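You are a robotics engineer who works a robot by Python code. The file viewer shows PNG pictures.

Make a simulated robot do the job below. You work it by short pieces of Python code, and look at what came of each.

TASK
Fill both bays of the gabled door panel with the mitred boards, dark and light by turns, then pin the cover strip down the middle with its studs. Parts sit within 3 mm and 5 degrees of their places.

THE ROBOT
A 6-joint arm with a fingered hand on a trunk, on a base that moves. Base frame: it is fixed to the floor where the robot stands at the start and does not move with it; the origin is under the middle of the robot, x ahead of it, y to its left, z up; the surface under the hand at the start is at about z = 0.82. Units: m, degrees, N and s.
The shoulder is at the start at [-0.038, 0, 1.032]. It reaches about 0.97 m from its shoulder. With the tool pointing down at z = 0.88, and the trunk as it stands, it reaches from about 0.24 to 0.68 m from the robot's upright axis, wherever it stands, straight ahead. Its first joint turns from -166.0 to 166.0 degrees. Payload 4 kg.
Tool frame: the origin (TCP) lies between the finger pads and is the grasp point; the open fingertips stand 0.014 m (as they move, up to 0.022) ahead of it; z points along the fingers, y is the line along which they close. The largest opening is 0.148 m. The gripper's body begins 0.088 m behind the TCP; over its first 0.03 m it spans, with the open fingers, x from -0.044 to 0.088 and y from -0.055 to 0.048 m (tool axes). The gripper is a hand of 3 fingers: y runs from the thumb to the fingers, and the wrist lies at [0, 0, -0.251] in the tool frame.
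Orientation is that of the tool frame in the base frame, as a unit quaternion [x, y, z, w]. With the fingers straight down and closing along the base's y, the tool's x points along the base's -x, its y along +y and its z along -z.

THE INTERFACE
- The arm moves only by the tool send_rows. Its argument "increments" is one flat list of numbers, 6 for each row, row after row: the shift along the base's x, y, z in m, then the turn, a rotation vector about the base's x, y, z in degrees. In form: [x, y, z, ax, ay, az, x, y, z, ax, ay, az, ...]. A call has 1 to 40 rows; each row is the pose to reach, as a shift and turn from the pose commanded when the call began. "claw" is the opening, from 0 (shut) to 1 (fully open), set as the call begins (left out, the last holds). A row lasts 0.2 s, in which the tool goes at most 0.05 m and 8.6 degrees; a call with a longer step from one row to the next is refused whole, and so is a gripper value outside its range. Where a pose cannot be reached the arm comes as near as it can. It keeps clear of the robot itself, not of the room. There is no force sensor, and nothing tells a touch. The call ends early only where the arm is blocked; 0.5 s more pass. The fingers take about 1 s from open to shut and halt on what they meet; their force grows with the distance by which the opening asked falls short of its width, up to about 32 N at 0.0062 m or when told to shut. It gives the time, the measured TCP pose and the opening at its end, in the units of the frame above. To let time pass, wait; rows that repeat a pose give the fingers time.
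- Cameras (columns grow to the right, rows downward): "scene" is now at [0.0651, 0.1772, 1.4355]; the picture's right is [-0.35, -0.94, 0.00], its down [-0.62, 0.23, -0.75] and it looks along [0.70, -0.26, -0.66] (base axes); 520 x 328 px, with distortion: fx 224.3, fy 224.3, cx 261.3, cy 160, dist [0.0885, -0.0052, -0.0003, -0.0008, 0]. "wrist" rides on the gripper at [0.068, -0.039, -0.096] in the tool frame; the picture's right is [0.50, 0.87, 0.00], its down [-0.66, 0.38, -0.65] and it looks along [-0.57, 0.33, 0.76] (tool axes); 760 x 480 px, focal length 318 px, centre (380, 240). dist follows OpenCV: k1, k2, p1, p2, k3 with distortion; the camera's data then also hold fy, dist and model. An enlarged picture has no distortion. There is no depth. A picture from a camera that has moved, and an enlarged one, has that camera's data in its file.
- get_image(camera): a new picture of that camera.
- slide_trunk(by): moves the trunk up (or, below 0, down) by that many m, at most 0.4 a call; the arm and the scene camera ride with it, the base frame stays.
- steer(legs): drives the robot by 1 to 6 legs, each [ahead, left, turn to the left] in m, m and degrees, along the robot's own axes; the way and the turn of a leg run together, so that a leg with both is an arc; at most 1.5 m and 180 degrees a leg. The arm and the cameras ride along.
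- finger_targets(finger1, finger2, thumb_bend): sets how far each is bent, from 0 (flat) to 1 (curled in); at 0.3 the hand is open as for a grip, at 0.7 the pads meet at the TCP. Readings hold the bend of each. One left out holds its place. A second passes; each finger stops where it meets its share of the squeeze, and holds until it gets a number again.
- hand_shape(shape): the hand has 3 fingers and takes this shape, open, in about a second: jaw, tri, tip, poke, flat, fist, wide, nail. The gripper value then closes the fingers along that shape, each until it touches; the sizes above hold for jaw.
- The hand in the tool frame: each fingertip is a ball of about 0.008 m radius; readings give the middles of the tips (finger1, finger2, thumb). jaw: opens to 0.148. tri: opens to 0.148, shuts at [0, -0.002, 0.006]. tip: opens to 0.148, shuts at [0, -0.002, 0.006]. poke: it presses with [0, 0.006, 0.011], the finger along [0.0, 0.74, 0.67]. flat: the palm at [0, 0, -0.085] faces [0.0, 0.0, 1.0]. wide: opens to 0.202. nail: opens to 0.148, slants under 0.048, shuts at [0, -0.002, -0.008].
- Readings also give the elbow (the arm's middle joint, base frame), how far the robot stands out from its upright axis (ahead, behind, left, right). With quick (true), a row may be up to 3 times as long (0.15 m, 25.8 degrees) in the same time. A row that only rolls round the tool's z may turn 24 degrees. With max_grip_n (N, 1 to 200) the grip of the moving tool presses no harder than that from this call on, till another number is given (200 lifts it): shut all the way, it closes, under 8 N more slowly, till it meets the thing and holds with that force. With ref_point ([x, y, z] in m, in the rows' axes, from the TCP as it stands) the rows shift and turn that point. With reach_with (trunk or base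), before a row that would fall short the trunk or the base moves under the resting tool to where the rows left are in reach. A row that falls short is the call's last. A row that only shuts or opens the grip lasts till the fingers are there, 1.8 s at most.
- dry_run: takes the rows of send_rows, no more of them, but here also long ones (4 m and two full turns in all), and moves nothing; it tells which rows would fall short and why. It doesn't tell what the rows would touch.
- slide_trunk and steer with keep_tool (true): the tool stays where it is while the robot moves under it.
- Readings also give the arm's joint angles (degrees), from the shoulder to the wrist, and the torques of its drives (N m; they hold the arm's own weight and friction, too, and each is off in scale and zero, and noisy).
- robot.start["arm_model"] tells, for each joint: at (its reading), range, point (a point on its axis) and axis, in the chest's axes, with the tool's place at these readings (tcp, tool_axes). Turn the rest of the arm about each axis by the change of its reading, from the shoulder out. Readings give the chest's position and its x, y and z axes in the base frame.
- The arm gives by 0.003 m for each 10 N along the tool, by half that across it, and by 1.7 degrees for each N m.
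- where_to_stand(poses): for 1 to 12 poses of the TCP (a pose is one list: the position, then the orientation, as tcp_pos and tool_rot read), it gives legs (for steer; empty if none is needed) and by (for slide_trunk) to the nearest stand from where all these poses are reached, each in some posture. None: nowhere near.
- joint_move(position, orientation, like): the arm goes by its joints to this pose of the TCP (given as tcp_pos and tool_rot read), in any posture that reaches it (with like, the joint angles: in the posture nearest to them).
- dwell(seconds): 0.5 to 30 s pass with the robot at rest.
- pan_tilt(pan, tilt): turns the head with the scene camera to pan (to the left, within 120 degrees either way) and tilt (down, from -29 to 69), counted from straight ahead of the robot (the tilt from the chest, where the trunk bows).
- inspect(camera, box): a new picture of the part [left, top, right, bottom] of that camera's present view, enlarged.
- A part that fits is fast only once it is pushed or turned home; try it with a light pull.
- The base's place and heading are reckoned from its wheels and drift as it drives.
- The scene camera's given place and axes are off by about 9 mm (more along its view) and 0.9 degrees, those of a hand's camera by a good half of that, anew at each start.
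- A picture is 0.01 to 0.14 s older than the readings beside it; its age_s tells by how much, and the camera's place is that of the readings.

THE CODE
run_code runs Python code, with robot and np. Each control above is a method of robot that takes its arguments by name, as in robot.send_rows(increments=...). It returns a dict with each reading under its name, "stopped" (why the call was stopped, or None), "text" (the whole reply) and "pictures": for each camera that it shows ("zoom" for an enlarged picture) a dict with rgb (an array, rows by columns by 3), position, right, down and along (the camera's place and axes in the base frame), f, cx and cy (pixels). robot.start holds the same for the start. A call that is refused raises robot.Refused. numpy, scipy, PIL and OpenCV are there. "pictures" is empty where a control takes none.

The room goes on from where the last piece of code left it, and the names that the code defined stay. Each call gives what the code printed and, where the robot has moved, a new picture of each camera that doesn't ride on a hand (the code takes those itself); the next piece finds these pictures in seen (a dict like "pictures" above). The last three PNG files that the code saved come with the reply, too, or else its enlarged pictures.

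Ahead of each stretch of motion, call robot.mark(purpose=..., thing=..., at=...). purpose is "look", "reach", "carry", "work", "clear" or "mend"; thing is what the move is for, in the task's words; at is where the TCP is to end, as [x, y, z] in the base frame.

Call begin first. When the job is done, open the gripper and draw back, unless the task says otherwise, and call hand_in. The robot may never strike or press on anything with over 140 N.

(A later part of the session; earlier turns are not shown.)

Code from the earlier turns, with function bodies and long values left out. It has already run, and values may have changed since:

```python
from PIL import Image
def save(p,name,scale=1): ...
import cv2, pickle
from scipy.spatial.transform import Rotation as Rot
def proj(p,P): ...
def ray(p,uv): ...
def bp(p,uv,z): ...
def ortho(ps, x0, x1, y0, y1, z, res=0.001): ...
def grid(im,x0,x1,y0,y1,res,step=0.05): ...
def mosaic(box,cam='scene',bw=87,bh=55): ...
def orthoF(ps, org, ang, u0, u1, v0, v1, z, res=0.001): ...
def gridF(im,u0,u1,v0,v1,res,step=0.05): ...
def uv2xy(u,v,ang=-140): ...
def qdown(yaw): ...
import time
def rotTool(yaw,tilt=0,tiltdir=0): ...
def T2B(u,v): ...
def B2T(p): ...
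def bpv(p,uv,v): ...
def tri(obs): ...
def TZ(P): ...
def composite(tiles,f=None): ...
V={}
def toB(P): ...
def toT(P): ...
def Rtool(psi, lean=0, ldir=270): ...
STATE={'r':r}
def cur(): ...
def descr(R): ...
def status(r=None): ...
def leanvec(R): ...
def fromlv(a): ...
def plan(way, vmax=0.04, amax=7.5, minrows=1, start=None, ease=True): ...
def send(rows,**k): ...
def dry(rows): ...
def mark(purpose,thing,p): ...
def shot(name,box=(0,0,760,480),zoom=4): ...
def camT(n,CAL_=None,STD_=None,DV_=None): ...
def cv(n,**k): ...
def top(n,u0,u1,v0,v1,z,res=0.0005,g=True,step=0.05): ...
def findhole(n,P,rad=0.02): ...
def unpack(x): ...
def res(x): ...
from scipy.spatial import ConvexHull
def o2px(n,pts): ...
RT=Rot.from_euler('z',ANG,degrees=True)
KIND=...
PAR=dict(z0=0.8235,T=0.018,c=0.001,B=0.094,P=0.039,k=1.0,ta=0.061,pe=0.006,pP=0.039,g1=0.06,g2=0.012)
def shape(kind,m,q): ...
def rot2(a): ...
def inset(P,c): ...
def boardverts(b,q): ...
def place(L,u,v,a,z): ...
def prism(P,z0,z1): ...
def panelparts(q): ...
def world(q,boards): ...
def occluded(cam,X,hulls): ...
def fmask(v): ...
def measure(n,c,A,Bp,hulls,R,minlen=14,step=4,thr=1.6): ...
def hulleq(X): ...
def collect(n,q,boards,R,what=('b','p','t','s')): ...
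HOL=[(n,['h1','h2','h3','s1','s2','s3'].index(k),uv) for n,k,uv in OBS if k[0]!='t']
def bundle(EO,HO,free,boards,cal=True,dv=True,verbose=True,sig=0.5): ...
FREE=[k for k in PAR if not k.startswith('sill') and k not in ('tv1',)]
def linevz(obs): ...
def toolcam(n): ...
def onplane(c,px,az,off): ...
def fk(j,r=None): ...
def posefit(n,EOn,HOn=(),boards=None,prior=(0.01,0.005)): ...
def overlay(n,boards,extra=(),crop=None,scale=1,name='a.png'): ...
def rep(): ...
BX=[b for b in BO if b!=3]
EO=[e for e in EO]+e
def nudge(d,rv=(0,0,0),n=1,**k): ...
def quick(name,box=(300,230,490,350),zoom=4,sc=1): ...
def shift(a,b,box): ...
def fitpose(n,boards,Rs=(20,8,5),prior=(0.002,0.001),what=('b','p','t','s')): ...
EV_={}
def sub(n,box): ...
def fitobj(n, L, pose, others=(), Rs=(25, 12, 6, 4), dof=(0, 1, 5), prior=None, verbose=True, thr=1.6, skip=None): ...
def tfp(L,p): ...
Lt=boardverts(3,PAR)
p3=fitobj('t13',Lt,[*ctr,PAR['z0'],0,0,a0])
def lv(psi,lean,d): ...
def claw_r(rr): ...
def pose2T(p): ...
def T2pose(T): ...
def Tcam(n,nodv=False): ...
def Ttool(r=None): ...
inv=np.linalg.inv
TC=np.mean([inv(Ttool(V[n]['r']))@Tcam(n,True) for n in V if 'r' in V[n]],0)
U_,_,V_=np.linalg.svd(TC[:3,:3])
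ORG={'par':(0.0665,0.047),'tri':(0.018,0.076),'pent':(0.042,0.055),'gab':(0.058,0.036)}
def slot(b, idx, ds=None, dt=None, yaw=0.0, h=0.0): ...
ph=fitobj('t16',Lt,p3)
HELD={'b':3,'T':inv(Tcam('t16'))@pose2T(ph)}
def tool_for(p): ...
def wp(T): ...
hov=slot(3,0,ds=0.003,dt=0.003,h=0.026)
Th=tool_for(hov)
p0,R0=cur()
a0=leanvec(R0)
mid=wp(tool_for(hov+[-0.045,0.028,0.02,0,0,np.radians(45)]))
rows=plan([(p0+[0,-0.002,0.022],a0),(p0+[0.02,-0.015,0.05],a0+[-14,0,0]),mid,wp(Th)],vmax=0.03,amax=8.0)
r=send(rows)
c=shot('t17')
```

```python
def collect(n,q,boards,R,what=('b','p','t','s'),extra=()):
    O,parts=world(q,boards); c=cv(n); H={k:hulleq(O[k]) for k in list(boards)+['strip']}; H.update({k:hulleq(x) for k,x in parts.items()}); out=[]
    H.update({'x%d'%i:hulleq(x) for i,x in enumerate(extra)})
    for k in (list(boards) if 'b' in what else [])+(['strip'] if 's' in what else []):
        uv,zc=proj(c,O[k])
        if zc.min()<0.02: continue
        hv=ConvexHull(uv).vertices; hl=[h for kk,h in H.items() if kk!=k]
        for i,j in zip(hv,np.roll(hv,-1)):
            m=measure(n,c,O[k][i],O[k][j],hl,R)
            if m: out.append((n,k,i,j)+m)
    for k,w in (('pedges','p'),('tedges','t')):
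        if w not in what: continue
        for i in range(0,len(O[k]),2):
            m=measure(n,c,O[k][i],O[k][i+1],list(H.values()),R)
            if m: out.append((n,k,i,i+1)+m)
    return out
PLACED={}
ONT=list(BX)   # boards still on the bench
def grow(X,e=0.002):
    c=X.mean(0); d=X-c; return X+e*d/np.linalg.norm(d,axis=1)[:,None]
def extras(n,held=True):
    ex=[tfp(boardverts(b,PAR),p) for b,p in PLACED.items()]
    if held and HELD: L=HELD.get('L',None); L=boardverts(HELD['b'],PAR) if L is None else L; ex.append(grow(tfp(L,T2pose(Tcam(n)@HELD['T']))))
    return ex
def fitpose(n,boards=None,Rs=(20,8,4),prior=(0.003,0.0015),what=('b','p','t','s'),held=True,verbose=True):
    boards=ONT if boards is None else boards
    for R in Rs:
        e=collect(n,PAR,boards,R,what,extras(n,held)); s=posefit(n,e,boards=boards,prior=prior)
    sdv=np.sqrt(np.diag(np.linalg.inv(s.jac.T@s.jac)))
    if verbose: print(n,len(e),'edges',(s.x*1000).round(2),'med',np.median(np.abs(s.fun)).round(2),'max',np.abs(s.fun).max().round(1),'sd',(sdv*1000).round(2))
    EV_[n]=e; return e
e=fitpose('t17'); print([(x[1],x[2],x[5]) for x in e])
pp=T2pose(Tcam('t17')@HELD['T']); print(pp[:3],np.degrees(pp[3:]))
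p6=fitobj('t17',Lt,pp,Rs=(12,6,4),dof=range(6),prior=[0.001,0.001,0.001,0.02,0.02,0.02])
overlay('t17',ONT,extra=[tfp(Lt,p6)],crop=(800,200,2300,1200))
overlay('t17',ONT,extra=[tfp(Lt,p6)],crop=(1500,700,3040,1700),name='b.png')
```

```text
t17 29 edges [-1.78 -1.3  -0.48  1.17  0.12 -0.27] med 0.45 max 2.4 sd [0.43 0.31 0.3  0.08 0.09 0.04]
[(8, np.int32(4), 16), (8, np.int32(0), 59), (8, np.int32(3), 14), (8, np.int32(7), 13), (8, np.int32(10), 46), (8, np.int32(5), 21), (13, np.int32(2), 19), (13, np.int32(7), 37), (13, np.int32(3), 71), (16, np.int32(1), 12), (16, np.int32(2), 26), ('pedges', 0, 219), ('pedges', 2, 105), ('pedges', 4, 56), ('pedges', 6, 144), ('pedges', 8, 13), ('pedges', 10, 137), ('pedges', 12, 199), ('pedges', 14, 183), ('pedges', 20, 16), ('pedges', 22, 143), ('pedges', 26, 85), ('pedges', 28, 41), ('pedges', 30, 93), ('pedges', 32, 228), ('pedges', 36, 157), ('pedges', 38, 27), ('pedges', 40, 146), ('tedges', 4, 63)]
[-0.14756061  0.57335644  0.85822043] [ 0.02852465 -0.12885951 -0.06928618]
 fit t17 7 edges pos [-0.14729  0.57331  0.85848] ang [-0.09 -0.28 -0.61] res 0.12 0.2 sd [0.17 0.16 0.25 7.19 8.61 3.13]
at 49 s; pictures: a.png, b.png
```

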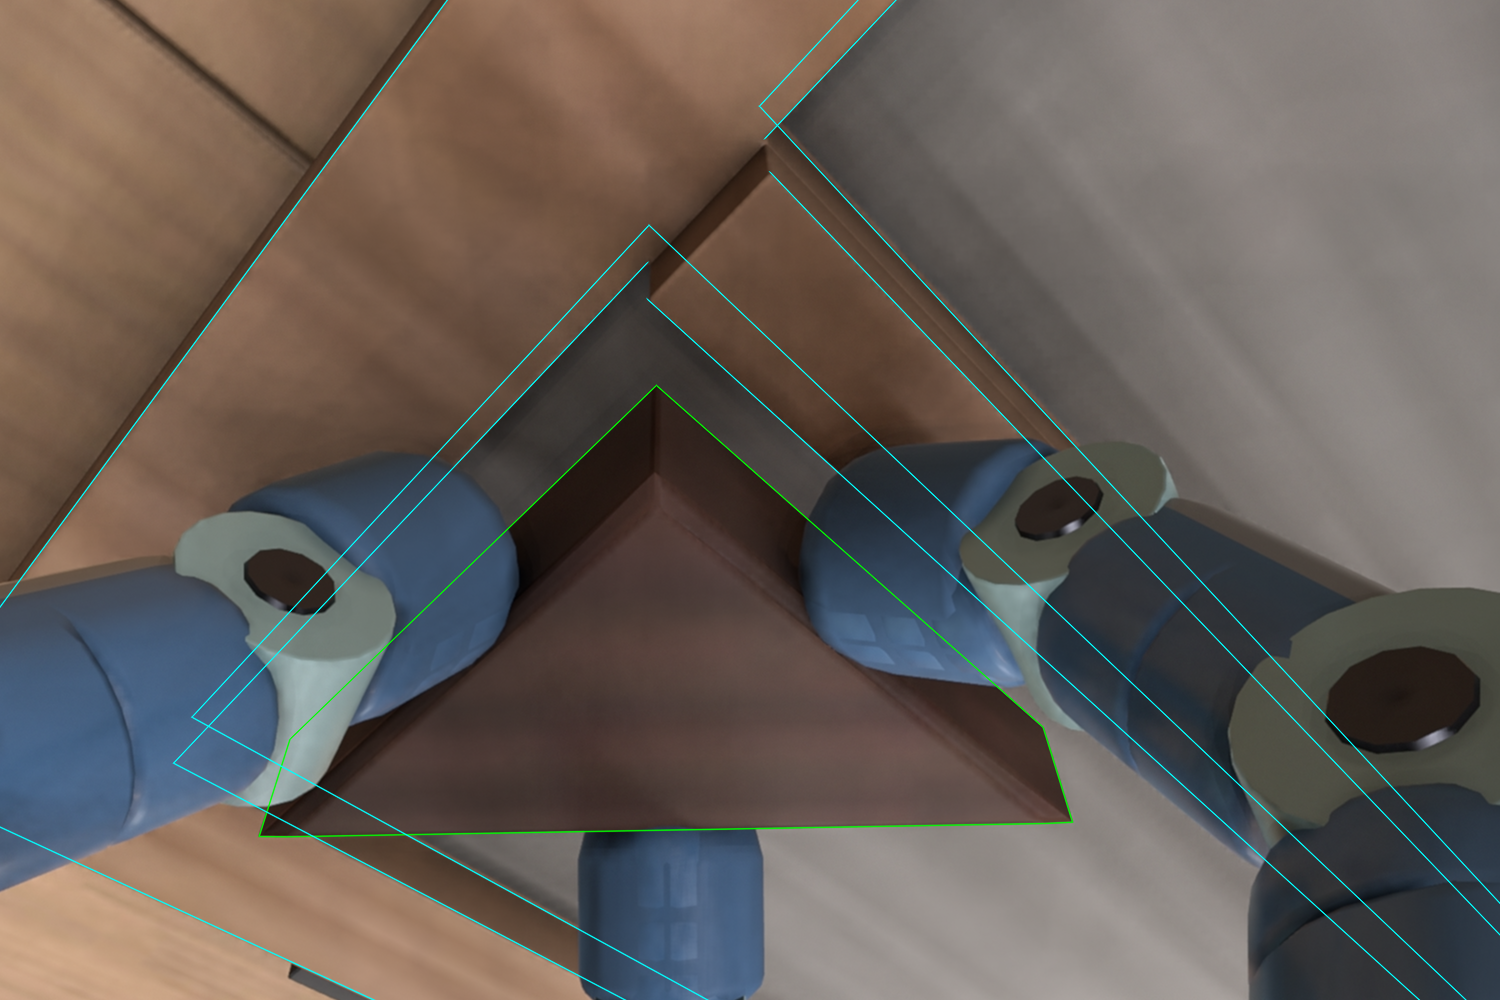

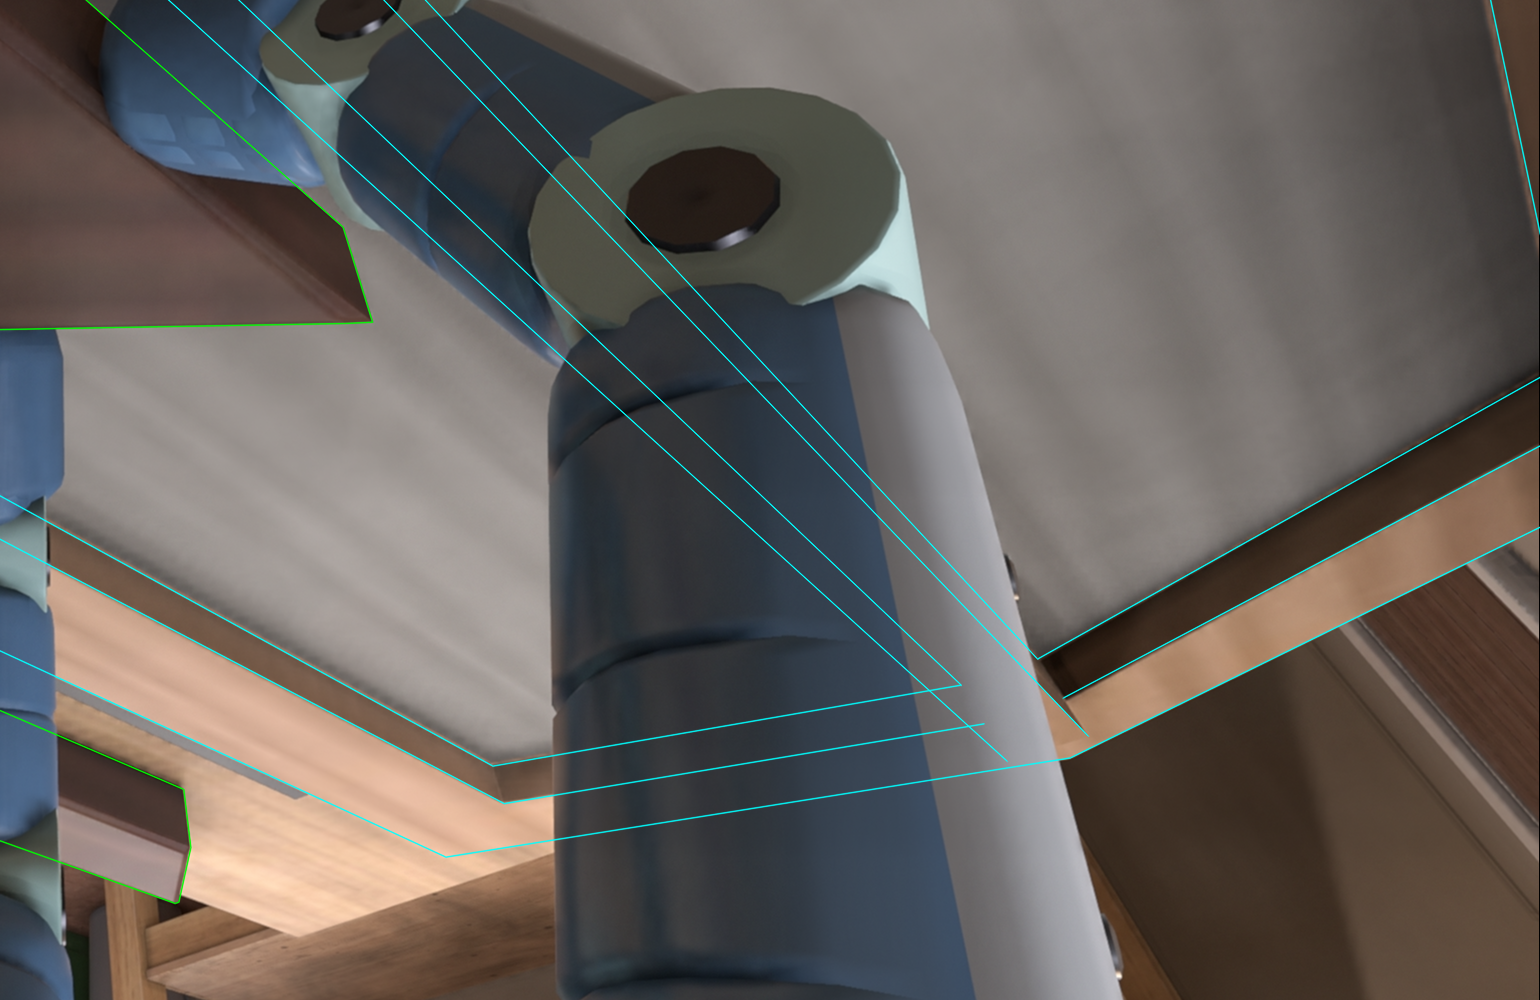

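```python
KIND[17]=('tri',1); PAR.update(u17=-0.2792,v17=0.7150,a17=np.radians(135.1))
BALL=BX+[17]
EO=[(e[0],17)+e[2:] if e[1]==3 else e for e in EO]
EOB=EO+sum([EV_[n] for n in ('t2','t7','t10','t13','t17')],[])
FREE=[k for k in FREE if k not in ('u3','v3','a3')]+['u17','v17','a17']
t=time.time(); sd,sc=bundle(EOB,HOL,FREE,BALL); rep(); print(time.time()-t)
def slack():
    q=PAR; W=q['hb']-q['hr']
    print('across',W-q['B'],'outer',q['ug']-q['ub']-(q['pe']+5*q['P']+q['g1']),'inner',q['ug']-q['ub']+q['gs']*W-(q['pe']+q['k']*q['B']+5*q['P']+q['g2']),'gable slope piece',(q['g2']+q['k']*q['B']-q['g1'])/q['B'],q['gs'])
slack()
def resid(EOx,boards,key=None):
    O,_=world(PAR,boards)
    for e in EOx:
        if key and not key(e): continue
        v=V[e[0]]; p,Rm=camT(e[0]); A=(O[e[1]][e[2]]-p)@Rm; B_=(O[e[1]][e[3]]-p)@Rm; l=np.cross(A,B_); l/=np.linalg.norm(l[:2])
        print(e[:3],(l[0]*(e[4][:,0]-v['cx'])+l[1]*(e[4][:,1]-v['cy'])+l[2]*v['f']).round(1),e[5],end=' | ')
resid(EOB,BALL,lambda e:e[1]=='pedges' and e[2] in (8,10,20,22,38,40))
```

```text
n 1847 cost 464.3 median 0.32
{'z0': (0.8236, 0.00119), 'T': (0.01654, 8e-05), 'c': (0.0015, 9e-05), 'B': (0.09434, 0.0001), 'P': (0.03896, 5e-05), 'k': (1.00163, 0.00106), 'ta': (0.06138, 0.0001), 'pe': (0.00649, 8e-05), 'pP': (0.03894, 7e-05), 'g1': (0.06095, 0.00012), 'g2': (0.01357, 0.00014), 'pu': (-0.01365, 0.0003), 'pv': (0.60164, 0.00038), 'pa': (-0.00134, 0.00121), 'zf': (0.83247, 0.00118), 'zo': (0.84174, 0.00118), 'zr': (0.85004, 0.00118), 'hr': (0.00801, 2e-05), 'hb': (0.10288, 9e-05), 'hf': (0.13084, 0.00012), 'ub': (-0.15505, 0.00014), 'ubo': (-0.18282, 0.00017), 'ug': (0.11298, 0.00016), 'gs': (0.47518, 0.00188), 'ugo': (0.13161, 0.0002), 'ur': (0.159, 0.02), 'hs': (0.11491, 0.00012), 'su': (-0.40178, 0.00024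), 'sv': (0.58504, 0.00026), 'sa': (-0.00078, 0.00122), 'sL': (0.15678, 0.00016), 'sW': (0.01914, 3e-05), 'sT': (0.00856, 7e-05), 'tv0': (0.37182, 0.00043), 'tu0': (-0.90458, 0.00096), 'tu1': (0.19026, 0.00078), 'ta_': (-0.00181, 0.00122), 'sh': (0.00022, 0.0001)}
{'s': array([ 0.00376732, -0.00327366,  0.01487765,  0.00408101, -0.00779902,
        0.000433  ]), 'w': array([-0.00299249, -0.00067495,  0.00723623,  0.00546964,  0.00098662,
        0.00344699])} [0.0011 0.0012 0.0014 0.0009 0.001  0.0012 0.0004 0.0009 0.0008 0.0002
 0.0009 0.0008]
{'s0': [0.6, 0.1, 0.3, -0.1, 0.1, -0.5], 's1': [0.1, -0.4, 0.4, 0.0, 0.3, 0.1], 's2': [-0.5, -0.2, -0.1, -0.2, -0.8, 0.9], 's3': [-0.1, 0.3, 0.0, 0.4, 0.1, -0.5], 'w0': [0.1, -0.6, -0.2, -0.5, -0.2, -1.3], 'w2': [2.0, 0.6, -0.3, 0.5, 0.4, 1.0], 'w3': [-0.5, 0.9, -0.5, -0.2, 0.2, 0.5], 'w4': [0.8, 0.3, 0.2, -0.2, -0.7, 0.1], 'w5': [0.8, -0.1, 0.3, -0.2, 0.0, 0.3], 't1': [-1.1, 0.6, 1.3, -0.2, -0.4, 0.1], 't2': [-1.5, 0.3, 0.8, 0.8, 0.6, 0.4], 't7': [0.5, -1.0, 0.8, 0.0, 0.1, -0.9], 't10': [-0.1, 0.3, -1.2, 0.5, -0.4, -0.4], 't13': [-0.1, -1.3, -1.0, -0.6, 0.4, 0.3], 't16': [0.4, 0.9, -0.7, 0.7, 0.2, 0.6], 't17': [-0.9, -0.1, -0.1, 0.2, 0.1, -0.0]}
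21.47603702545166
across 0.0005259769639595485 outer 0.005812095346794166 inner 0.0037687870731008544 gable slope piece 0.49948483911835984 0.4751776443523157
('s0', 'pedges', 8) [-0.1  3.3] 28 | ('s0', 'pedges', 10) [ 0.5 -0.3] 15 | ('s0', 'pedges', 22) [0.5 0.1] 13 | ('s0', 'pedges', 38) [ 0.2 -0.6] 49 | ('s0', 'pedges', 40) [-0.   0.1] 34 | ('s1', 'pedges', 8) [0.3 3. ] 44 | ('s1', 'pedges', 10) [ 0.4 -0.1] 8 | ('s1', 'pedges', 22) [0. 1.] 8 | ('s1', 'pedges', 38) [ 0.3 -0.4] 61 | ('s1', 'pedges', 40) [-0.2  0.3] 29 | ('s2', 'pedges', 8) [0.1 2.4] 38 | ('s2', 'pedges', 10) [ 0.2 -2.1] 33 | ('s2', 'pedges', 22) [ 0.2 -1.3] 29 | ('s2', 'pedges', 38) [ 0.2 -0.5] 53 | ('s2', 'pedges', 40) [0.  0.4] 51 | ('s3', 'pedges', 8) [0.2 2.1] 27 | ('s3', 'pedges', 10) [ 0.2 -1.3] 30 | ('s3', 'pedges', 20) [1.6 3.4] 26 | ('s3', 'pedges', 22) [ 0.1 -0.8] 27 | ('s3', 'pedges', 38) [-0.1 -0.4] 37 | ('s3', 'pedges', 40) [0.  0.2] 41 | ('t17', 'pedges', 8) [-0.8 -0.8] 13 | ('t17', 'pedges', 10) [ 0.5 -3. ] 137 | ('t17', 'pedges', 20) [-0.6 -0.6] 16 | ('t17', 'pedges', 22) [ 0.4 -1.9] 143 | ('t17', 'pedges', 38) [0.6 0.6] 27 | ('t17', 'pedges', 40) [-0.6 -0.5] 146 |
at 49 s; pictures: none, as the robot has not moved
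```

```python
import inspect as _i
def panelparts(q):
    hb,hf,ub,ubo,ug,gs,ugo,hr=[q[k] for k in 'hb hf ub ubo ug gs ugo hr'.split()]
    ap=ug+gs*hb; apo=ugo+q['gso']*hf; z0=q['z0']; zo=q['zo']
    parts={'fn':prism([(ubo,-hf),(ugo,-hf),(ug,-hb),(ub,-hb)],z0,zo),'ff':prism([(ub,hb),(ug,hb),(ugo,hf),(ubo,hf)],z0,zo),
     'fb':prism([(ubo,-hf),(ub,-hb),(ub,hb),(ubo,hf)],z0,zo),'gn':prism([(ugo,-hf),(apo,0),(ap,0),(ug,-hb)],z0,zo),'gf':prism([(ug,hb),(ap,0),(apo,0),(ugo,hf)],z0,zo),
     'rail':prism([(ub,-hr),(q['ur'],-hr),(q['ur'],hr),(ub,hr)],q['zf'],q['zr'])}
    zf=q['zf']; gr=ug+gs*(hb-hr)
    E=[((ub,-hb,zo),(ug,-hb,zo)),((ub,hb,zo),(ug,hb,zo)),((ub,-hb,zo),(ub,-hr,zo)),((ub,hr,zo),(ub,hb,zo)),((ug,-hb,zo),(gr,-hr,zo)),((ug,hb,zo),(gr,hr,zo)),
       ((ub,-hb,zf),(ug,-hb,zf)),((ub,hb,zf),(ug,hb,zf)),((ub,-hb,zf),(ub,-hr,zf)),((ub,hr,zf),(ub,hb,zf)),((ug,-hb,zf),(gr,-hr,zf)),((ug,hb,zf),(gr,hr,zf)),
       ((ub,-hr,zf),(gr,-hr,zf)),((ub,hr,zf),(gr,hr,zf)),((ub,-hr,q['zr']),(q['ur'],-hr,q['zr'])),((ub,hr,q['zr']),(q['ur'],hr,q['zr'])),
       ((ubo,-hf,zo),(ugo,-hf,zo)),((ubo,hf,zo),(ugo,hf,zo)),((ubo,-hf,zo),(ubo,hf,zo)),((ugo,-hf,zo),(apo,0,zo)),((ugo,hf,zo),(apo,0,zo))]
    parts={k:place(v,q['pu'],q['pv'],q['pa'],0) for k,v in parts.items()}
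    return parts,place(np.array(E,float).reshape(-1,3),q['pu'],q['pv'],q['pa'],0)
PAR.update(gso=0.47,gs=0.5,ug=0.1125); FREE=FREE+['gso']
sd,sc=bundle(EOB,HOL,FREE,BALL); slack(); print({k:round(PAR[k],5) for k in ('z0','zf','zo','zr','gs','gso','ug','ub','pu','pv','pa')})
TC=np.mean([inv(Ttool(V[n]['r']))@Tcam(n,True) for n in V if 'r' in V[n]],0); U_,_,V_=np.linalg.svd(TC[:3,:3]); TC[:3,:3]=U_@V_
Lt=boardverts(3,PAR)
e=fitpose('t17',Rs=(6,4))
def heldfit(n,Rs=(12,6,4),prior=(0.001,0.001,0.0004,0.006,0.006,0.02),skip=None,others=None):
    L=HELD['L'] if 'L' in HELD else boardverts(HELD['b'],PAR); pp=T2pose(Tcam(n)@HELD['T'])
    if others is None: others=list(panelparts(PAR)[0].values())+extras(n,False)
    p=fitobj(n,L,pp,others=others,Rs=Rs,dof=range(6),prior=prior,skip=skip)
    print('  moved in hand',((p-pp)[:3]*1000).round(2),np.degrees((p-pp)[3:]).round(2))
    HELD['T']=inv(Tcam(n))@pose2T(p); HELD['p']=p; HELD['n']=n; return p
def gaps(b,p):
    kind,m=KIND[b]; q=PAR; L=boardverts(b,q); X=tfp(L[:len(L)//3],p); Y=(X[:,:2]-[q['pu'],q['pv']])@rot2(q['pa']); t=-Y[:,1]*m; s=Y[:,0]
    inner=t<q['hr']+0.012; outer=t>q['hb']-0.012
    d=dict(rail=((t-q['hr'])[inner]*1000).round(2),outer=((q['hb']-t)[outer]*1000).round(2),h=((X[:,2]-q['zf'])*1000).round(1),yaw=round(np.degrees(p[5]-q['pa']+np.pi)%360-180,2)*m)
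    if kind in('tri','pent'): d['bottom']=(np.sort(s-q['ub'])[:2]*1000).round(2)
    if kind=='gab': d['gable']=(np.sort((q['ug']+q['gs']*(q['hb']-t)-s)/np.hypot(1,q['gs']))[:2]*1000).round(2)
    return d
def corr(target,n=None):
    # tool increment that takes the held piece from its fitted pose to target
    n=n or HELD['n']; Tt=Tcam(n)@inv(TC); Tn=pose2T(target)@inv(pose2T(HELD['p']))@Tt
    return Tn[:3,3]-Tt[:3,3],np.degrees(Rot.from_matrix(Tn[:3,:3]@Tt[:3,:3].T).as_rotvec())
p=heldfit('t17'); print(gaps(3,p))
Tt=Tcam('t17')@inv(TC); print('tips above piece bottom',[(Tt@np.r_[t_,1])[2]-p[2] for t_ in STATE['r']['fingertips']])
```

```text
n 1848 cost 438.9 median 0.31
across 0.0005282109279318437 outer 0.005311031562553803 inner 0.005625572822892111 gable slope piece 0.49968254282980934 0.5002158982388908
{'z0': np.float64(0.82358), 'zf': np.float64(0.83245), 'zo': np.float64(0.84173), 'zr': np.float64(0.85002), 'gs': np.float64(0.50022), 'gso': np.float64(0.47115), 'ug': np.float64(0.11249), 'ub': np.float64(-0.15506), 'pu': np.float64(-0.01364), 'pv': np.float64(0.60165), 'pa': np.float64(-0.00132)}
t17 29 edges [-1.12 -0.04 -0.12  0.23  0.03 -0.04] med 0.27 max 2.3 sd [0.41 0.29 0.28 0.07 0.08 0.04]
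 fit t17 7 edges pos [-0.14744  0.57294  0.85907] ang [ 0.   -0.21 -0.59] res 0.11 0.2 sd [0.12 0.12 0.18 4.2  4.61 2.58]
  moved in hand [ 0.27 -0.17  0.21] [-0.05 -0.06 -0.55]
{'rail': array([2.92, 2.37]), 'outer': array([], dtype=float64), 'h': array([26.6, 26.8, 26.6]), 'yaw': np.float64(-0.52), 'bottom': array([2.91, 3.46])}
tips above piece bottom [np.float64(0.01176671701495935), np.float64(0.01232460063241636), np.float64(0.010702553544572058)]
at 49 s; pictures: none, as the robot has not moved
```

```python
def step(target,rows=(0.6,1.0),lateral_first=True,**k):
    d,rv=corr(target); R_=[]
    for f in rows:
        fl=min(1,f*1.6) if lateral_first else f
        R_.append(np.r_[toB([d[0]*fl,d[1]*fl,d[2]*f]),toB(rv*fl)])
    print('  cmd',(d*1000).round(2),rv.round(2)); return send(R_,**k)
def look(n,box=(0,0,760,400)):
    c=shot(n,box=box); fitpose(n,Rs=(16,6,4)); p=heldfit(n,Rs=(6,4)); print(gaps(HELD['b'],p)); return p
tg=slot(3,0,ds=0.0010,dt=0.0009,h=0.0137)
mark('carry','dark triangle board',tool_for(tg)[:3,3])
r=step(tg,rows=(0.4,0.8,1.0)); print(r['joint torques'])
p=look('t18'); overlay('t18',ONT,extra=[tfp(Lt,p)],crop=(800,300,2300,1200))
```

```text
cmd [ -2.24   1.62 -12.91] [-0.    0.21  0.52]
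t=50.1 uvz [-0.1506  0.5784  0.862 ] psi/lean/dir [ 15.09   3.62 158.82] gap 0.035 j [101.9, 47.6, 0.0, 101.3, 3.3, 32.8, 61.4] stop None
[0.95, -13.95, -0.37, -4.58, 0.06, 0.01, 0.05]
t18 23 edges [-1.93 -0.5  -0.1   0.66 -1.11 -1.32] med 0.29 max 1.5 sd [0.49 0.35 0.36 0.09 0.09 0.04]
 fit t18 7 edges pos [-0.14988  0.57484  0.84619] ang [ 0.01 -0.39 -0.76] res 0.33 1.1 sd [0.14 0.19 0.21 5.23 4.8  4.29]
  moved in hand [ 0.07 -0.13 -0.01] [-0.03 -0.16 -0.27]
{'rail': array([1.16, 0.43]), 'outer': array([], dtype=float64), 'h': array([13.6, 14. , 13.6]), 'yaw': np.float64(-0.68), 'bottom': array([0.35, 1.08])}
at 50 s; pictures: scene, a.png
```

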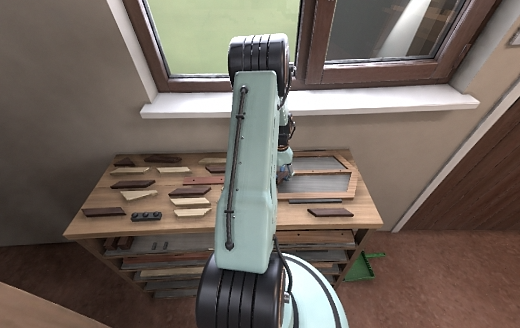

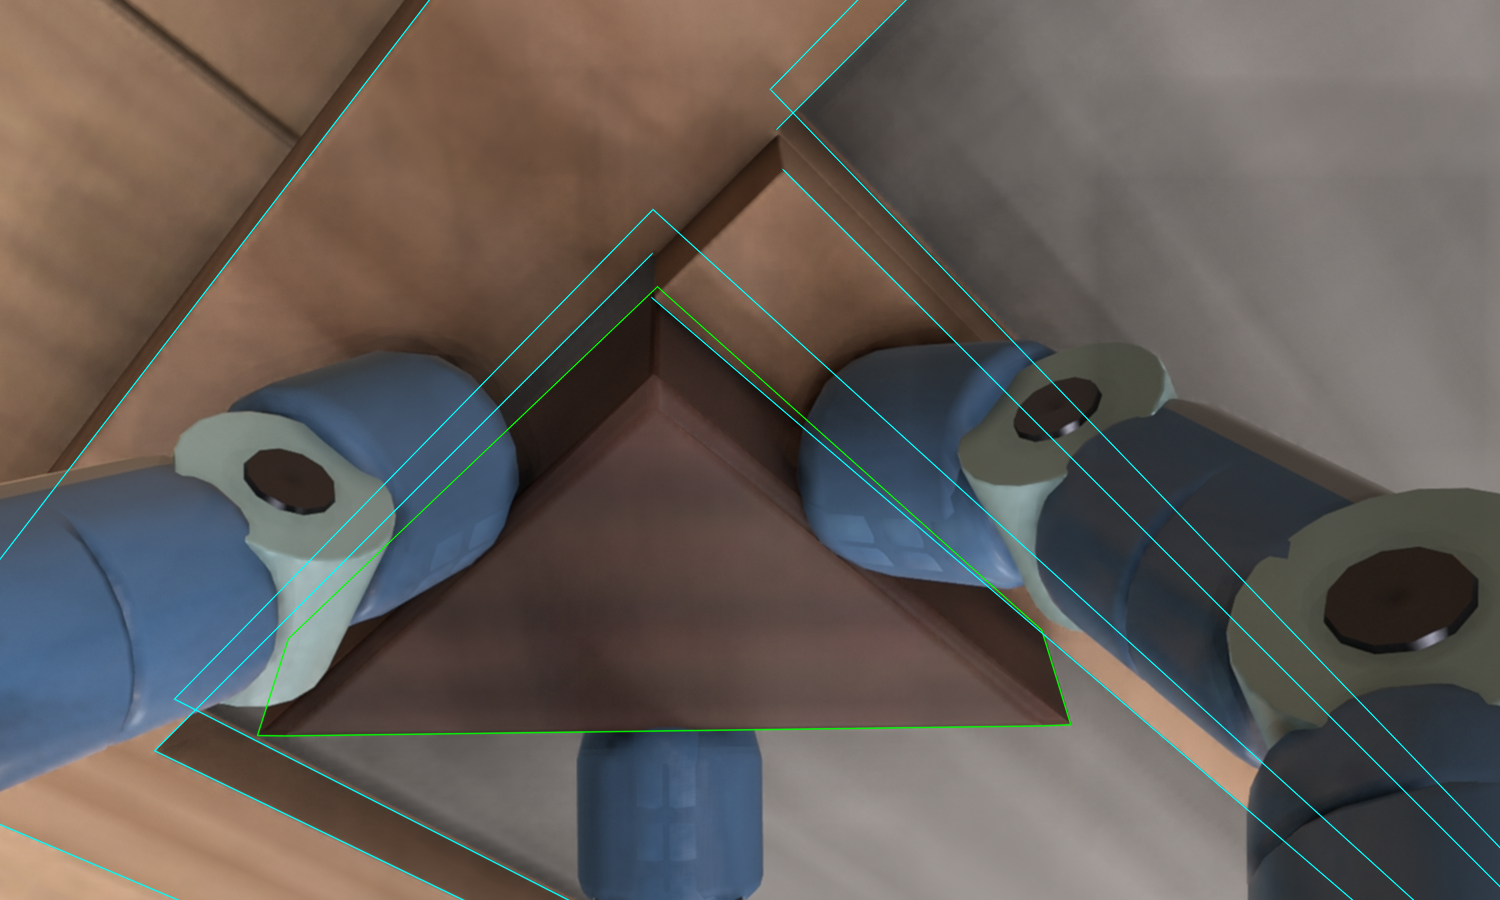

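```python
tg=slot(3,0,ds=0.0006,dt=0.0001,h=0.0141)
r=step(tg,rows=(1.0,)); print(r['joint torques'])
p=look('t19'); overlay('t19',ONT,extra=[tfp(Lt,p)],crop=(800,300,2300,1200))
```

```text
cmd [-0.16  0.53  0.37] [-0.01  0.39  0.68]
t=50.8 uvz [-0.1498  0.5778  0.8629] psi/lean/dir [ 15.93   3.28 161.01] gap 0.035 j [102.0, 47.6, 0.0, 101.3, 3.9, 32.8, 59.9] stop None
[1.5, -15.06, -0.32, -5.13, 0.02, -0.23, -0.03]
t19 24 edges [ 0.57 -0.24 -2.25  0.22 -0.02  0.39] med 0.31 max 1.4 sd [0.44 0.34 0.33 0.08 0.08 0.04]
 fit t19 6 edges pos [-0.15015  0.57534  0.84631] ang [ 0.03 -0.04 -0.09] res 0.12 0.4 sd [0.14 0.19 0.22 5.35 4.85 4.3 ]
  moved in hand [ 0.11 -0.14 -0.01] [-0.04  0.05 -0.24]
{'rail': array([0.15, 0.14]), 'outer': array([], dtype=float64), 'h': array([13.8, 13.9, 13.9]), 'yaw': np.float64(-0.02), 'bottom': array([0.57, 0.59])}
at 51 s; pictures: scene, a.png
```

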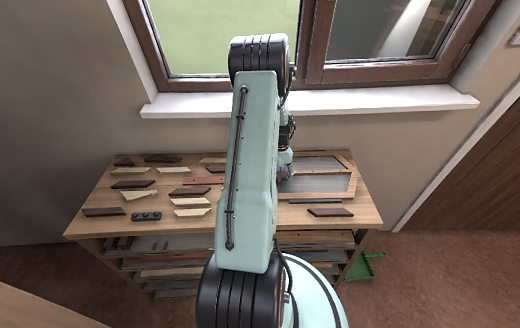

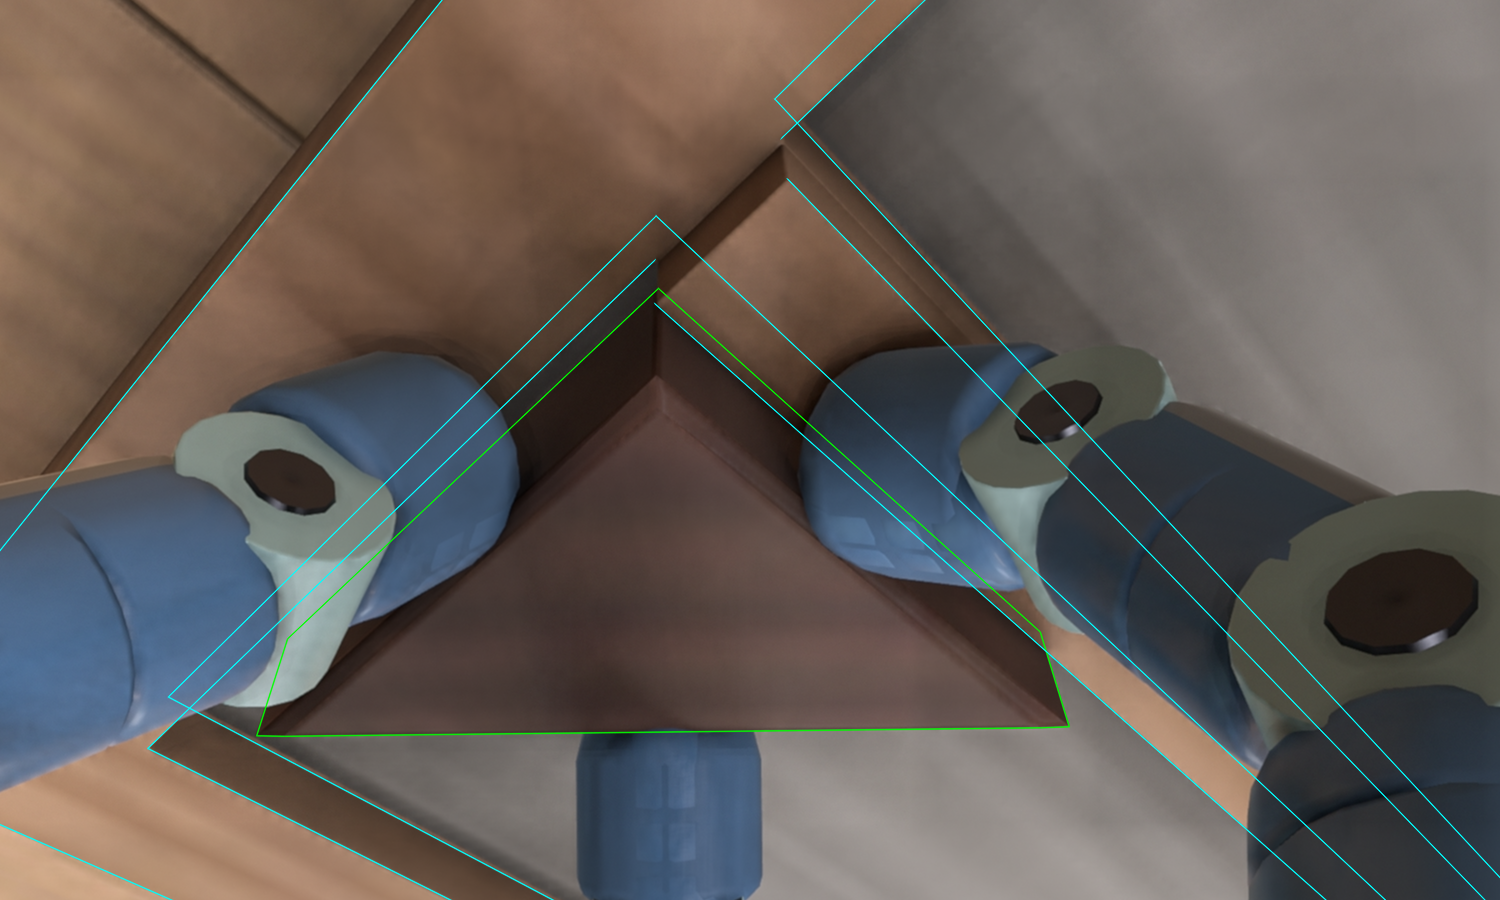

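```python
mark('clear','dark triangle board',cur()[0])
r=send([[0]*6],claw=claw_r(0.030)); print(r['fingertips'])
def seated(n,b,p0,box=(0,0,760,400),Rs=(25,12,6,4)):
    global HELD
    HELD=None; PLACED[b]=p0.copy(); shot(n,box=box); fitpose(n,Rs=(16,6,4))
    oth=list(panelparts(PAR)[0].values())+[tfp(boardverts(k,PAR),p) for k,p in PLACED.items() if k!=b]
    p=fitobj(n,boardverts(b,PAR),p0,others=oth,Rs=Rs)
    if p is not None: PLACED[b]=p; print(gaps(b,p))
    return p
p0=p.copy(); p0[2]=PAR['zf']; p0[3:5]=0
p=seated('t20',3,p0); overlay('t20',ONT,extra=[tfp(Lt,PLACED[3])],crop=(800,300,2300,1200))
```

```text
t=51.7 uvz [-0.1497  0.5776  0.863 ] psi/lean/dir [ 15.93   3.28 161.01] gap 0.042 j [102.1, 47.6, 0.0, 101.3, 3.9, 32.8, 59.8] stop None
[[0.0236, 0.014, 0.0045], [-0.025, 0.0137, 0.006], [0.0002, -0.0279, 0.0044]]
t20 24 edges [ 0.58 -0.13 -2.34  0.21 -0.03  0.46] med 0.3 max 1.5 sd [0.42 0.33 0.33 0.08 0.08 0.04]
too few edges
at 52 s; pictures: scene, a.png
```

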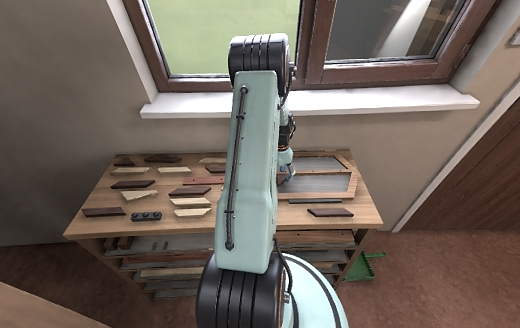

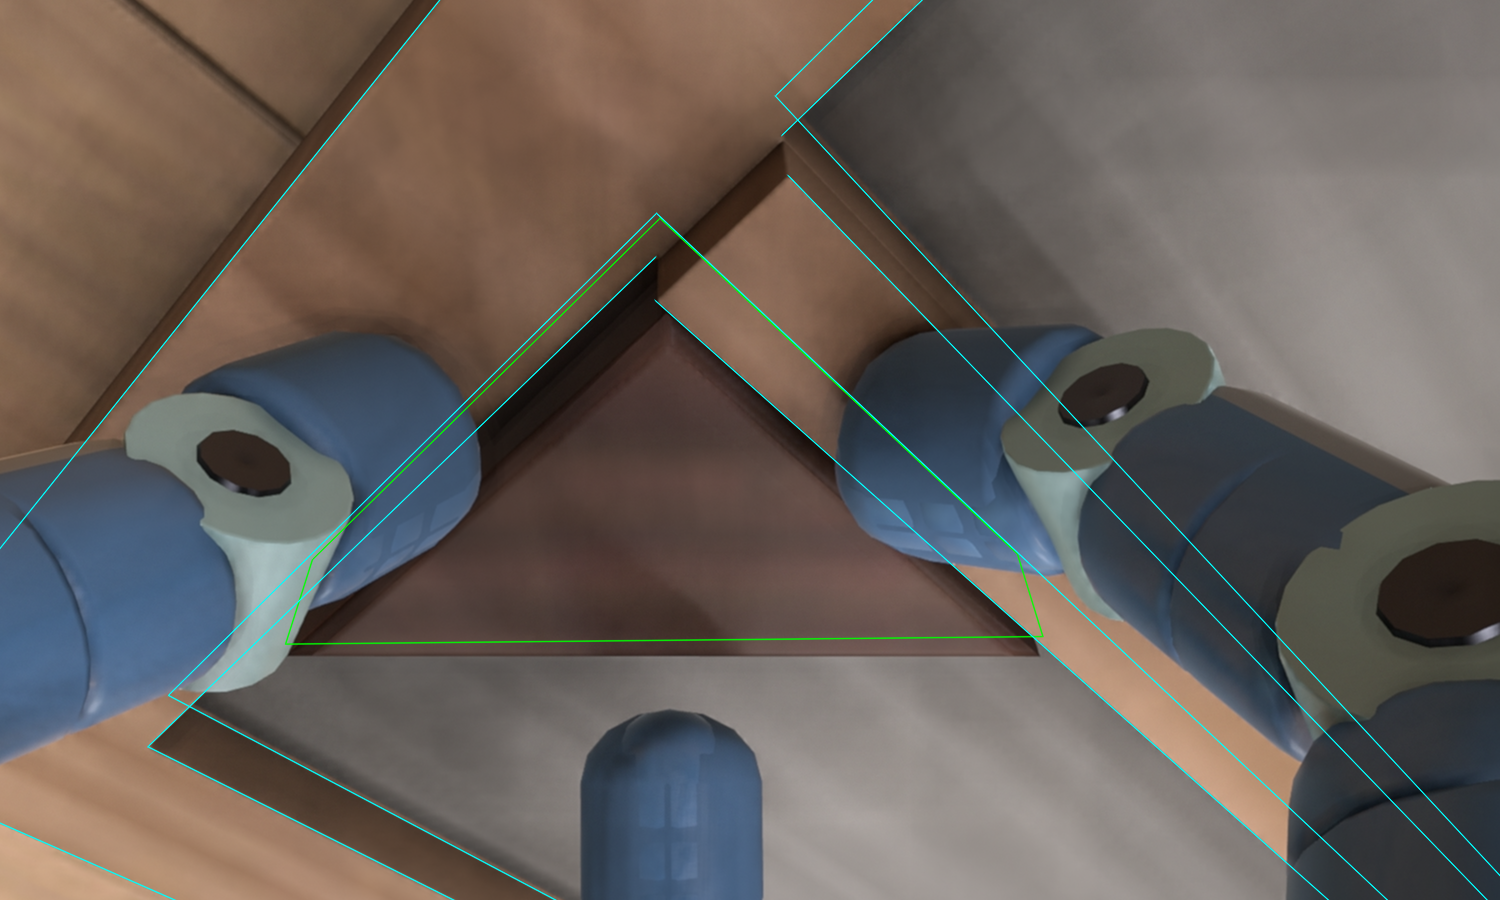

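```python
def orthodraw(n,box,z,polys=(),res=0.0001,gain=1.6,name='a.png'):
    u0,u1,v0,v1=box; o=top(n,u0,u1,v0,v1,z,res,False); o=(np.clip((o/255.)**0.8*gain,0,1)*255).astype(np.uint8)
    for P,col in polys:
        Q=np.c_[(P[:,0]-u0)/res-.5,(v1-P[:,1])/res-.5]; cv2.polylines(o,[(Q*16).astype(np.int32)],True,col,1,cv2.LINE_AA,4)
    Image.fromarray(gridF(o,u0,u1,v0,v1,res,0.01)).save(name)
def toppoly(b,p): L=boardverts(b,PAR); return tfp(L[2*len(L)//3:],p)
orthodraw('t20',(-0.18,-0.09,0.52,0.61),PAR['zf']+PAR['T'],[(toppoly(3,p0),(0,255,0))])
```

```text
at 52 s; pictures: a.png
```

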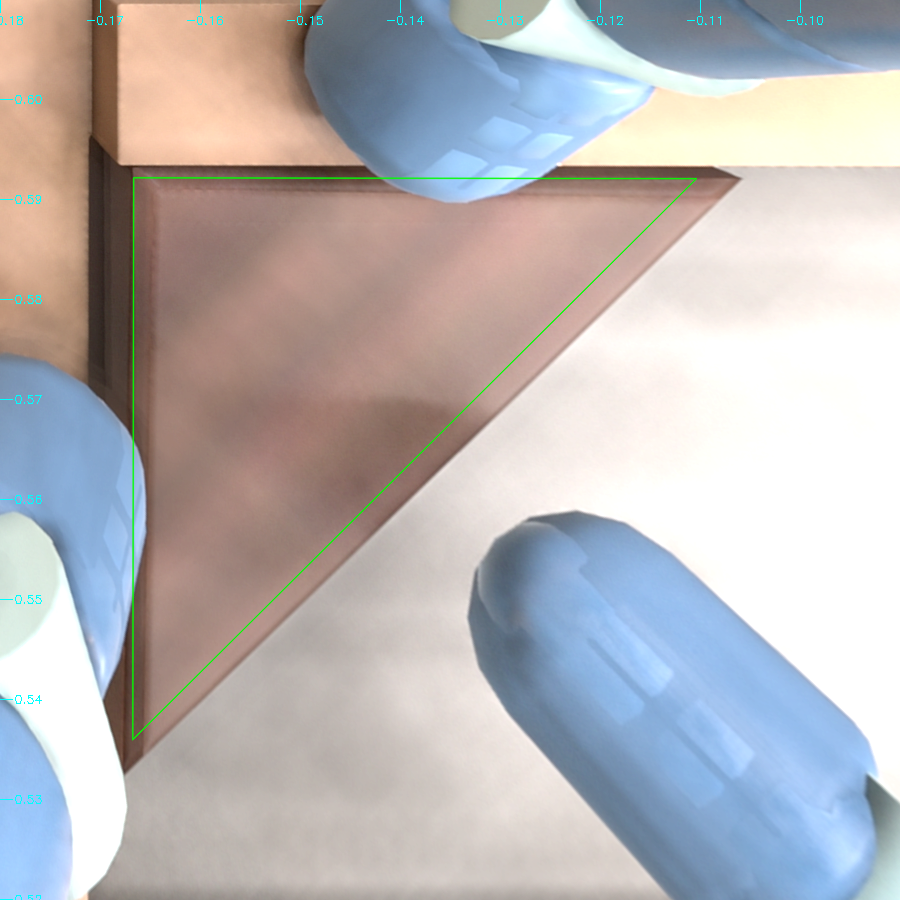

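```python
mark('work','dark triangle board',(-0.167,0.591,0.852))
p0_=cur()[0]; A=(15.5,0,0); e2=np.array([np.cos(np.radians(-44.5)),np.sin(np.radians(-44.5)),0])
mid=np.array([-0.138,0.5631,0.852]); T0=mid+e2*(0.008+0.0075-0.048); T1=mid+e2*(0.008-0.0012-0.048)
rows=plan([(T0+[0.003,-0.003,0.014],A)],vmax=0.008,ease=False,minrows=3)
r=send(rows,claw=claw_r(0.048)); print(r['fingertips'])
pc=cur()[0]
rows=[np.r_[toB(T0+[0,0,0.004]-pc),0,0,0],np.r_[toB(T0-pc),0,0,0]]+[np.r_[toB(T0+(T1-T0)*f-pc),0,0,0] for f in (0.4,0.75,1.0)]
r=send(rows); print(r['fingertips'],r['joint torques'])
c=shot('t21',box=(0,0,760,400)); fitpose('t21',Rs=(16,6,4))
pn=slot(3,0,ds=0,dt=0)
orthodraw('t21',(-0.18,-0.09,0.52,0.61),PAR['zf']+PAR['T'],[(toppoly(3,pn),(0,255,0))],gain=1.3)
```

```text
t=52.7 uvz [-0.1593  0.5834  0.8665] psi/lean/dir [1.5490e+01 1.1000e-01 2.1433e+02] gap 0.079 j [102.6, 47.5, 0.0, 100.7, 9.7, 33.4, 54.8] stop None
[[0.0406, 0.0235, 0.0063], [-0.041, 0.0227, 0.0055], [-0.0003, -0.0485, 0.0057]]
t=54.3 uvz [-0.1654  0.5913  0.8503] psi/lean/dir [1.5490e+01 1.1000e-01 2.1433e+02] gap 0.0794 j [101.5, 49.7, 0.0, 99.0, 10.0, 32.8, 55.7] stop None
[[0.0406, 0.0235, 0.0063], [-0.0419, 0.0237, 0.0058], [-0.0003, -0.0485, 0.0057]] [1.68, -15.06, -0.22, -5.16, 0.09, -0.15, -0.04]
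t21 21 edges [ 0.37 -1.93 -0.54 -0.99 -1.72  0.17] med 0.21 max 1.8 sd [0.53 0.37 0.29 0.08 0.08 0.04]
at 54 s; pictures: scene, a.png
```

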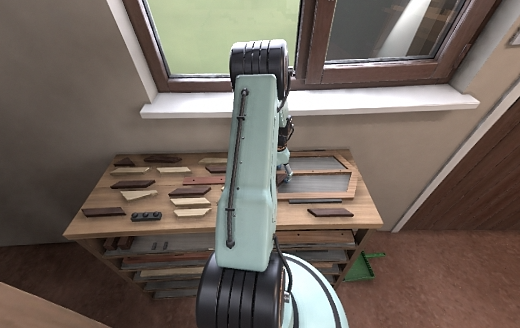

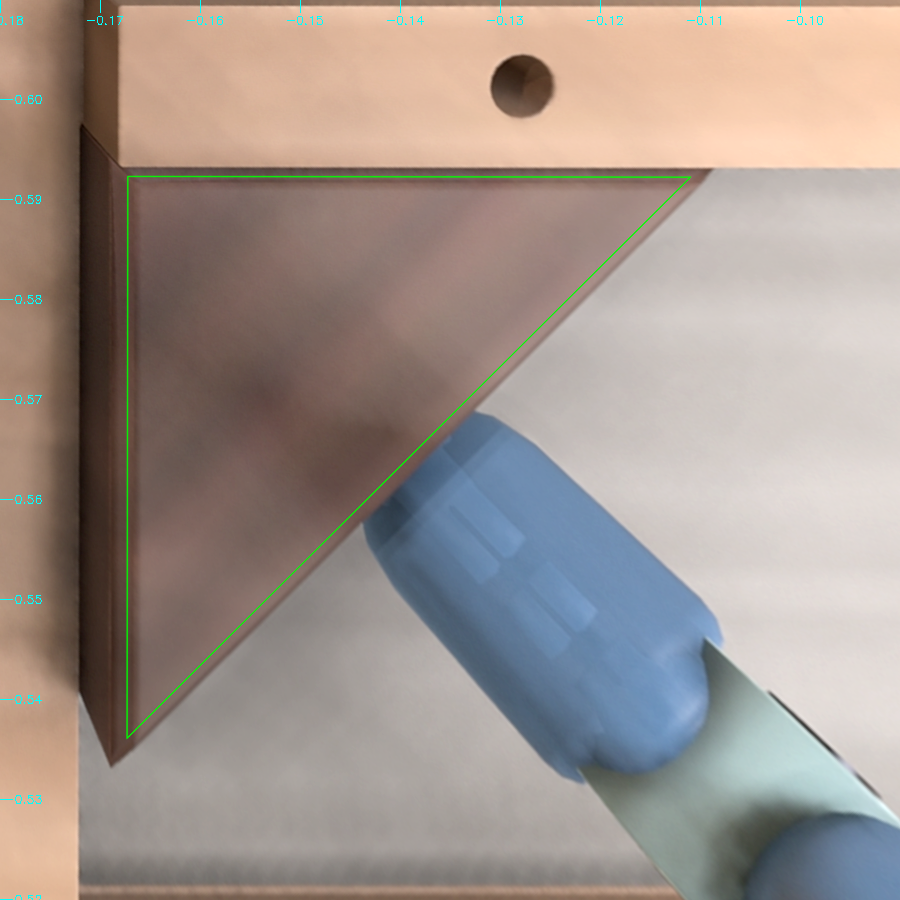

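```python
PLACED[3]=slot(3,0,ds=0,dt=0)
ZT=PAR['z0']
def bpose(b): return np.array([PAR['u%d'%b],PAR['v%d'%b],PAR['z0'],0,0,PAR['a%d'%b]])
def grasp(b,along=0.0,hf=0.0125,lean=2.0,width=None,side=0.0,psi_loc=None,ctr=(0,0)):
    # two fingers on the far long side, thumb on the near one; returns tool pos and [psi,lean_u,lean_v]
    kind,m=KIND[b]; p=bpose(b); w=width or PAR['P']/np.sqrt(2)
    e=np.degrees(p[5])+45*m; psi=min([e+90,e-90,e+270,e-270],key=lambda a:abs(a-90))
    y=np.array([np.cos(np.radians(psi)),np.sin(np.radians(psi)),0]); x=np.array([y[1],-y[0],0])
    rr=(w+0.0125)/1.5; A=lv(psi,lean,psi+180); Rm=fromlv(A)
    f=np.r_[p[:2]+rot2(p[5])@np.array(ctr),ZT+hf]+x*along+y*(w/2+0.0063+side)
    return f-Rm.apply([0,rr/2,0.0055]),np.array(A),rr
def tipclear(tcp,A,rr,boards,show=True,rs=None):
    Rm=fromlv(A); O,parts=world(PAR,boards); objs={k:O[k] for k in list(boards)+['strip']}; objs.update(parts); objs.update({'P%d'%k:tfp(boardverts(k,PAR),p) for k,p in PLACED.items()})
    out=[]
    for az,nm,r_ in zip((30,150,270),('f1','f2','th'),rs or [rr]*3):
        t=tcp+Rm.apply([r_*np.cos(np.radians(az)),r_*np.sin(np.radians(az)),0.006]); ds={}
        for k,X in objs.items():
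            h=cv2.convexHull((X[:,:2]*1000).astype(np.float32)); d=-cv2.pointPolygonTest(h,(float(t[0]*1000),float(t[1]*1000)),True)
            ds[k]=np.hypot(max(d,0),max((t[2]-X[:,2].max())*1000,0))-8
        out.append((nm,round((t[2]-ZT)*1000,1),[(k,round(v,1)) for k,v in sorted(ds.items(),key=lambda kv:kv[1])[:2]]))
    if show: print(out)
    return out
g,A,rr=grasp(13,along=0.0); print(g,A,rr)
for dv,dz in ((0.0048,0.005),(0,0.003),(-0.0035,0.0008),(-0.005,0)):
    tipclear(g+[0,dv-0.0025,dz],A,0.032,ONT)
pc=cur()[0]
mark('clear','dark triangle board',pc+[0.003,-0.003,0.025])
hov=g+[0,0.001,0.035]
rows=plan([(pc+e2*0.003+[0,0,0.004],(15.5,0,0)),(pc+e2*0.002+[0,0,0.026],(17,0,0))],vmax=0.02,ease=False); send(rows)
mark('reach','light five-sided board',g)
rows=plan([((-0.25,0.57,0.895),(55,0,-1)),(hov,A)],vmax=0.035,amax=8.3); dry(rows)
send(rows,claw=claw_r(0.032))
c=shot('p1'); save(c,'a.png',0.5); e=fitpose('p1')
```

```text
[-0.32835427  0.54756908  0.8411062 ] [ 8.99180309e+01 -2.86126005e-03 -1.99999795e+00] 0.026699100655033458
[('f1', np.float64(17.1), [('strip', np.float64(0.5)), (13, np.float64(3.3))]), ('f2', np.float64(17.1), [('strip', np.float64(0.5)), (13, np.float64(3.4))]), ('th', np.float64(15.4), [(13, np.float64(1.1)), (16, np.float64(21.6))])]
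[('f1', np.float64(15.1), [(13, np.float64(-1.5)), ('strip', np.float64(-0.0))]), ('f2', np.float64(15.1), [(13, np.float64(-1.4)), ('strip', np.float64(-0.0))]), ('th', np.float64(13.4), [(13, np.float64(5.9)), (16, np.float64(17.5))])]
[('f1', np.float64(12.9), [(13, np.float64(-5.0)), ('strip', np.float64(1.1))]), ('f2', np.float64(12.9), [(13, np.float64(-4.9)), ('strip', np.float64(1.2))]), ('th', np.float64(11.2), [(13, np.float64(9.4)), (16, np.float64(14.6))])]
[('f1', np.float64(12.1), [(13, np.float64(-6.5)), ('strip', np.float64(2.2))]), ('f2', np.float64(12.1), [(13, np.float64(-6.4)), ('strip', np.float64(2.2))]), ('th', np.float64(10.4), [(13, np.float64(10.9)), (16, np.float64(13.3))])]
t=55.1 uvz [-0.1661  0.5902  0.8772] psi/lean/dir [ 16.91   0.36 106.6 ] gap 0.0794 j [101.9, 46.7, 0.0, 99.6, 9.1, 35.5, 54.8] stop None
11 rows: every row is in reach
t=57.9 uvz [-0.3254  0.5478  0.8773] psi/lean/dir [ 89.88   1.54 278.09] gap 0.0457 j [83.4, 39.8, 0.0, 111.8, 12.2, 26.7, -2.9] stop None
p1 38 edges [-0.2   1.03  1.45  1.49  0.4  -0.33] med 0.43 max 1.6 sd [0.27 0.37 0.29 0.08 0.07 0.05]
at 58 s; pictures: scene, a.png
```

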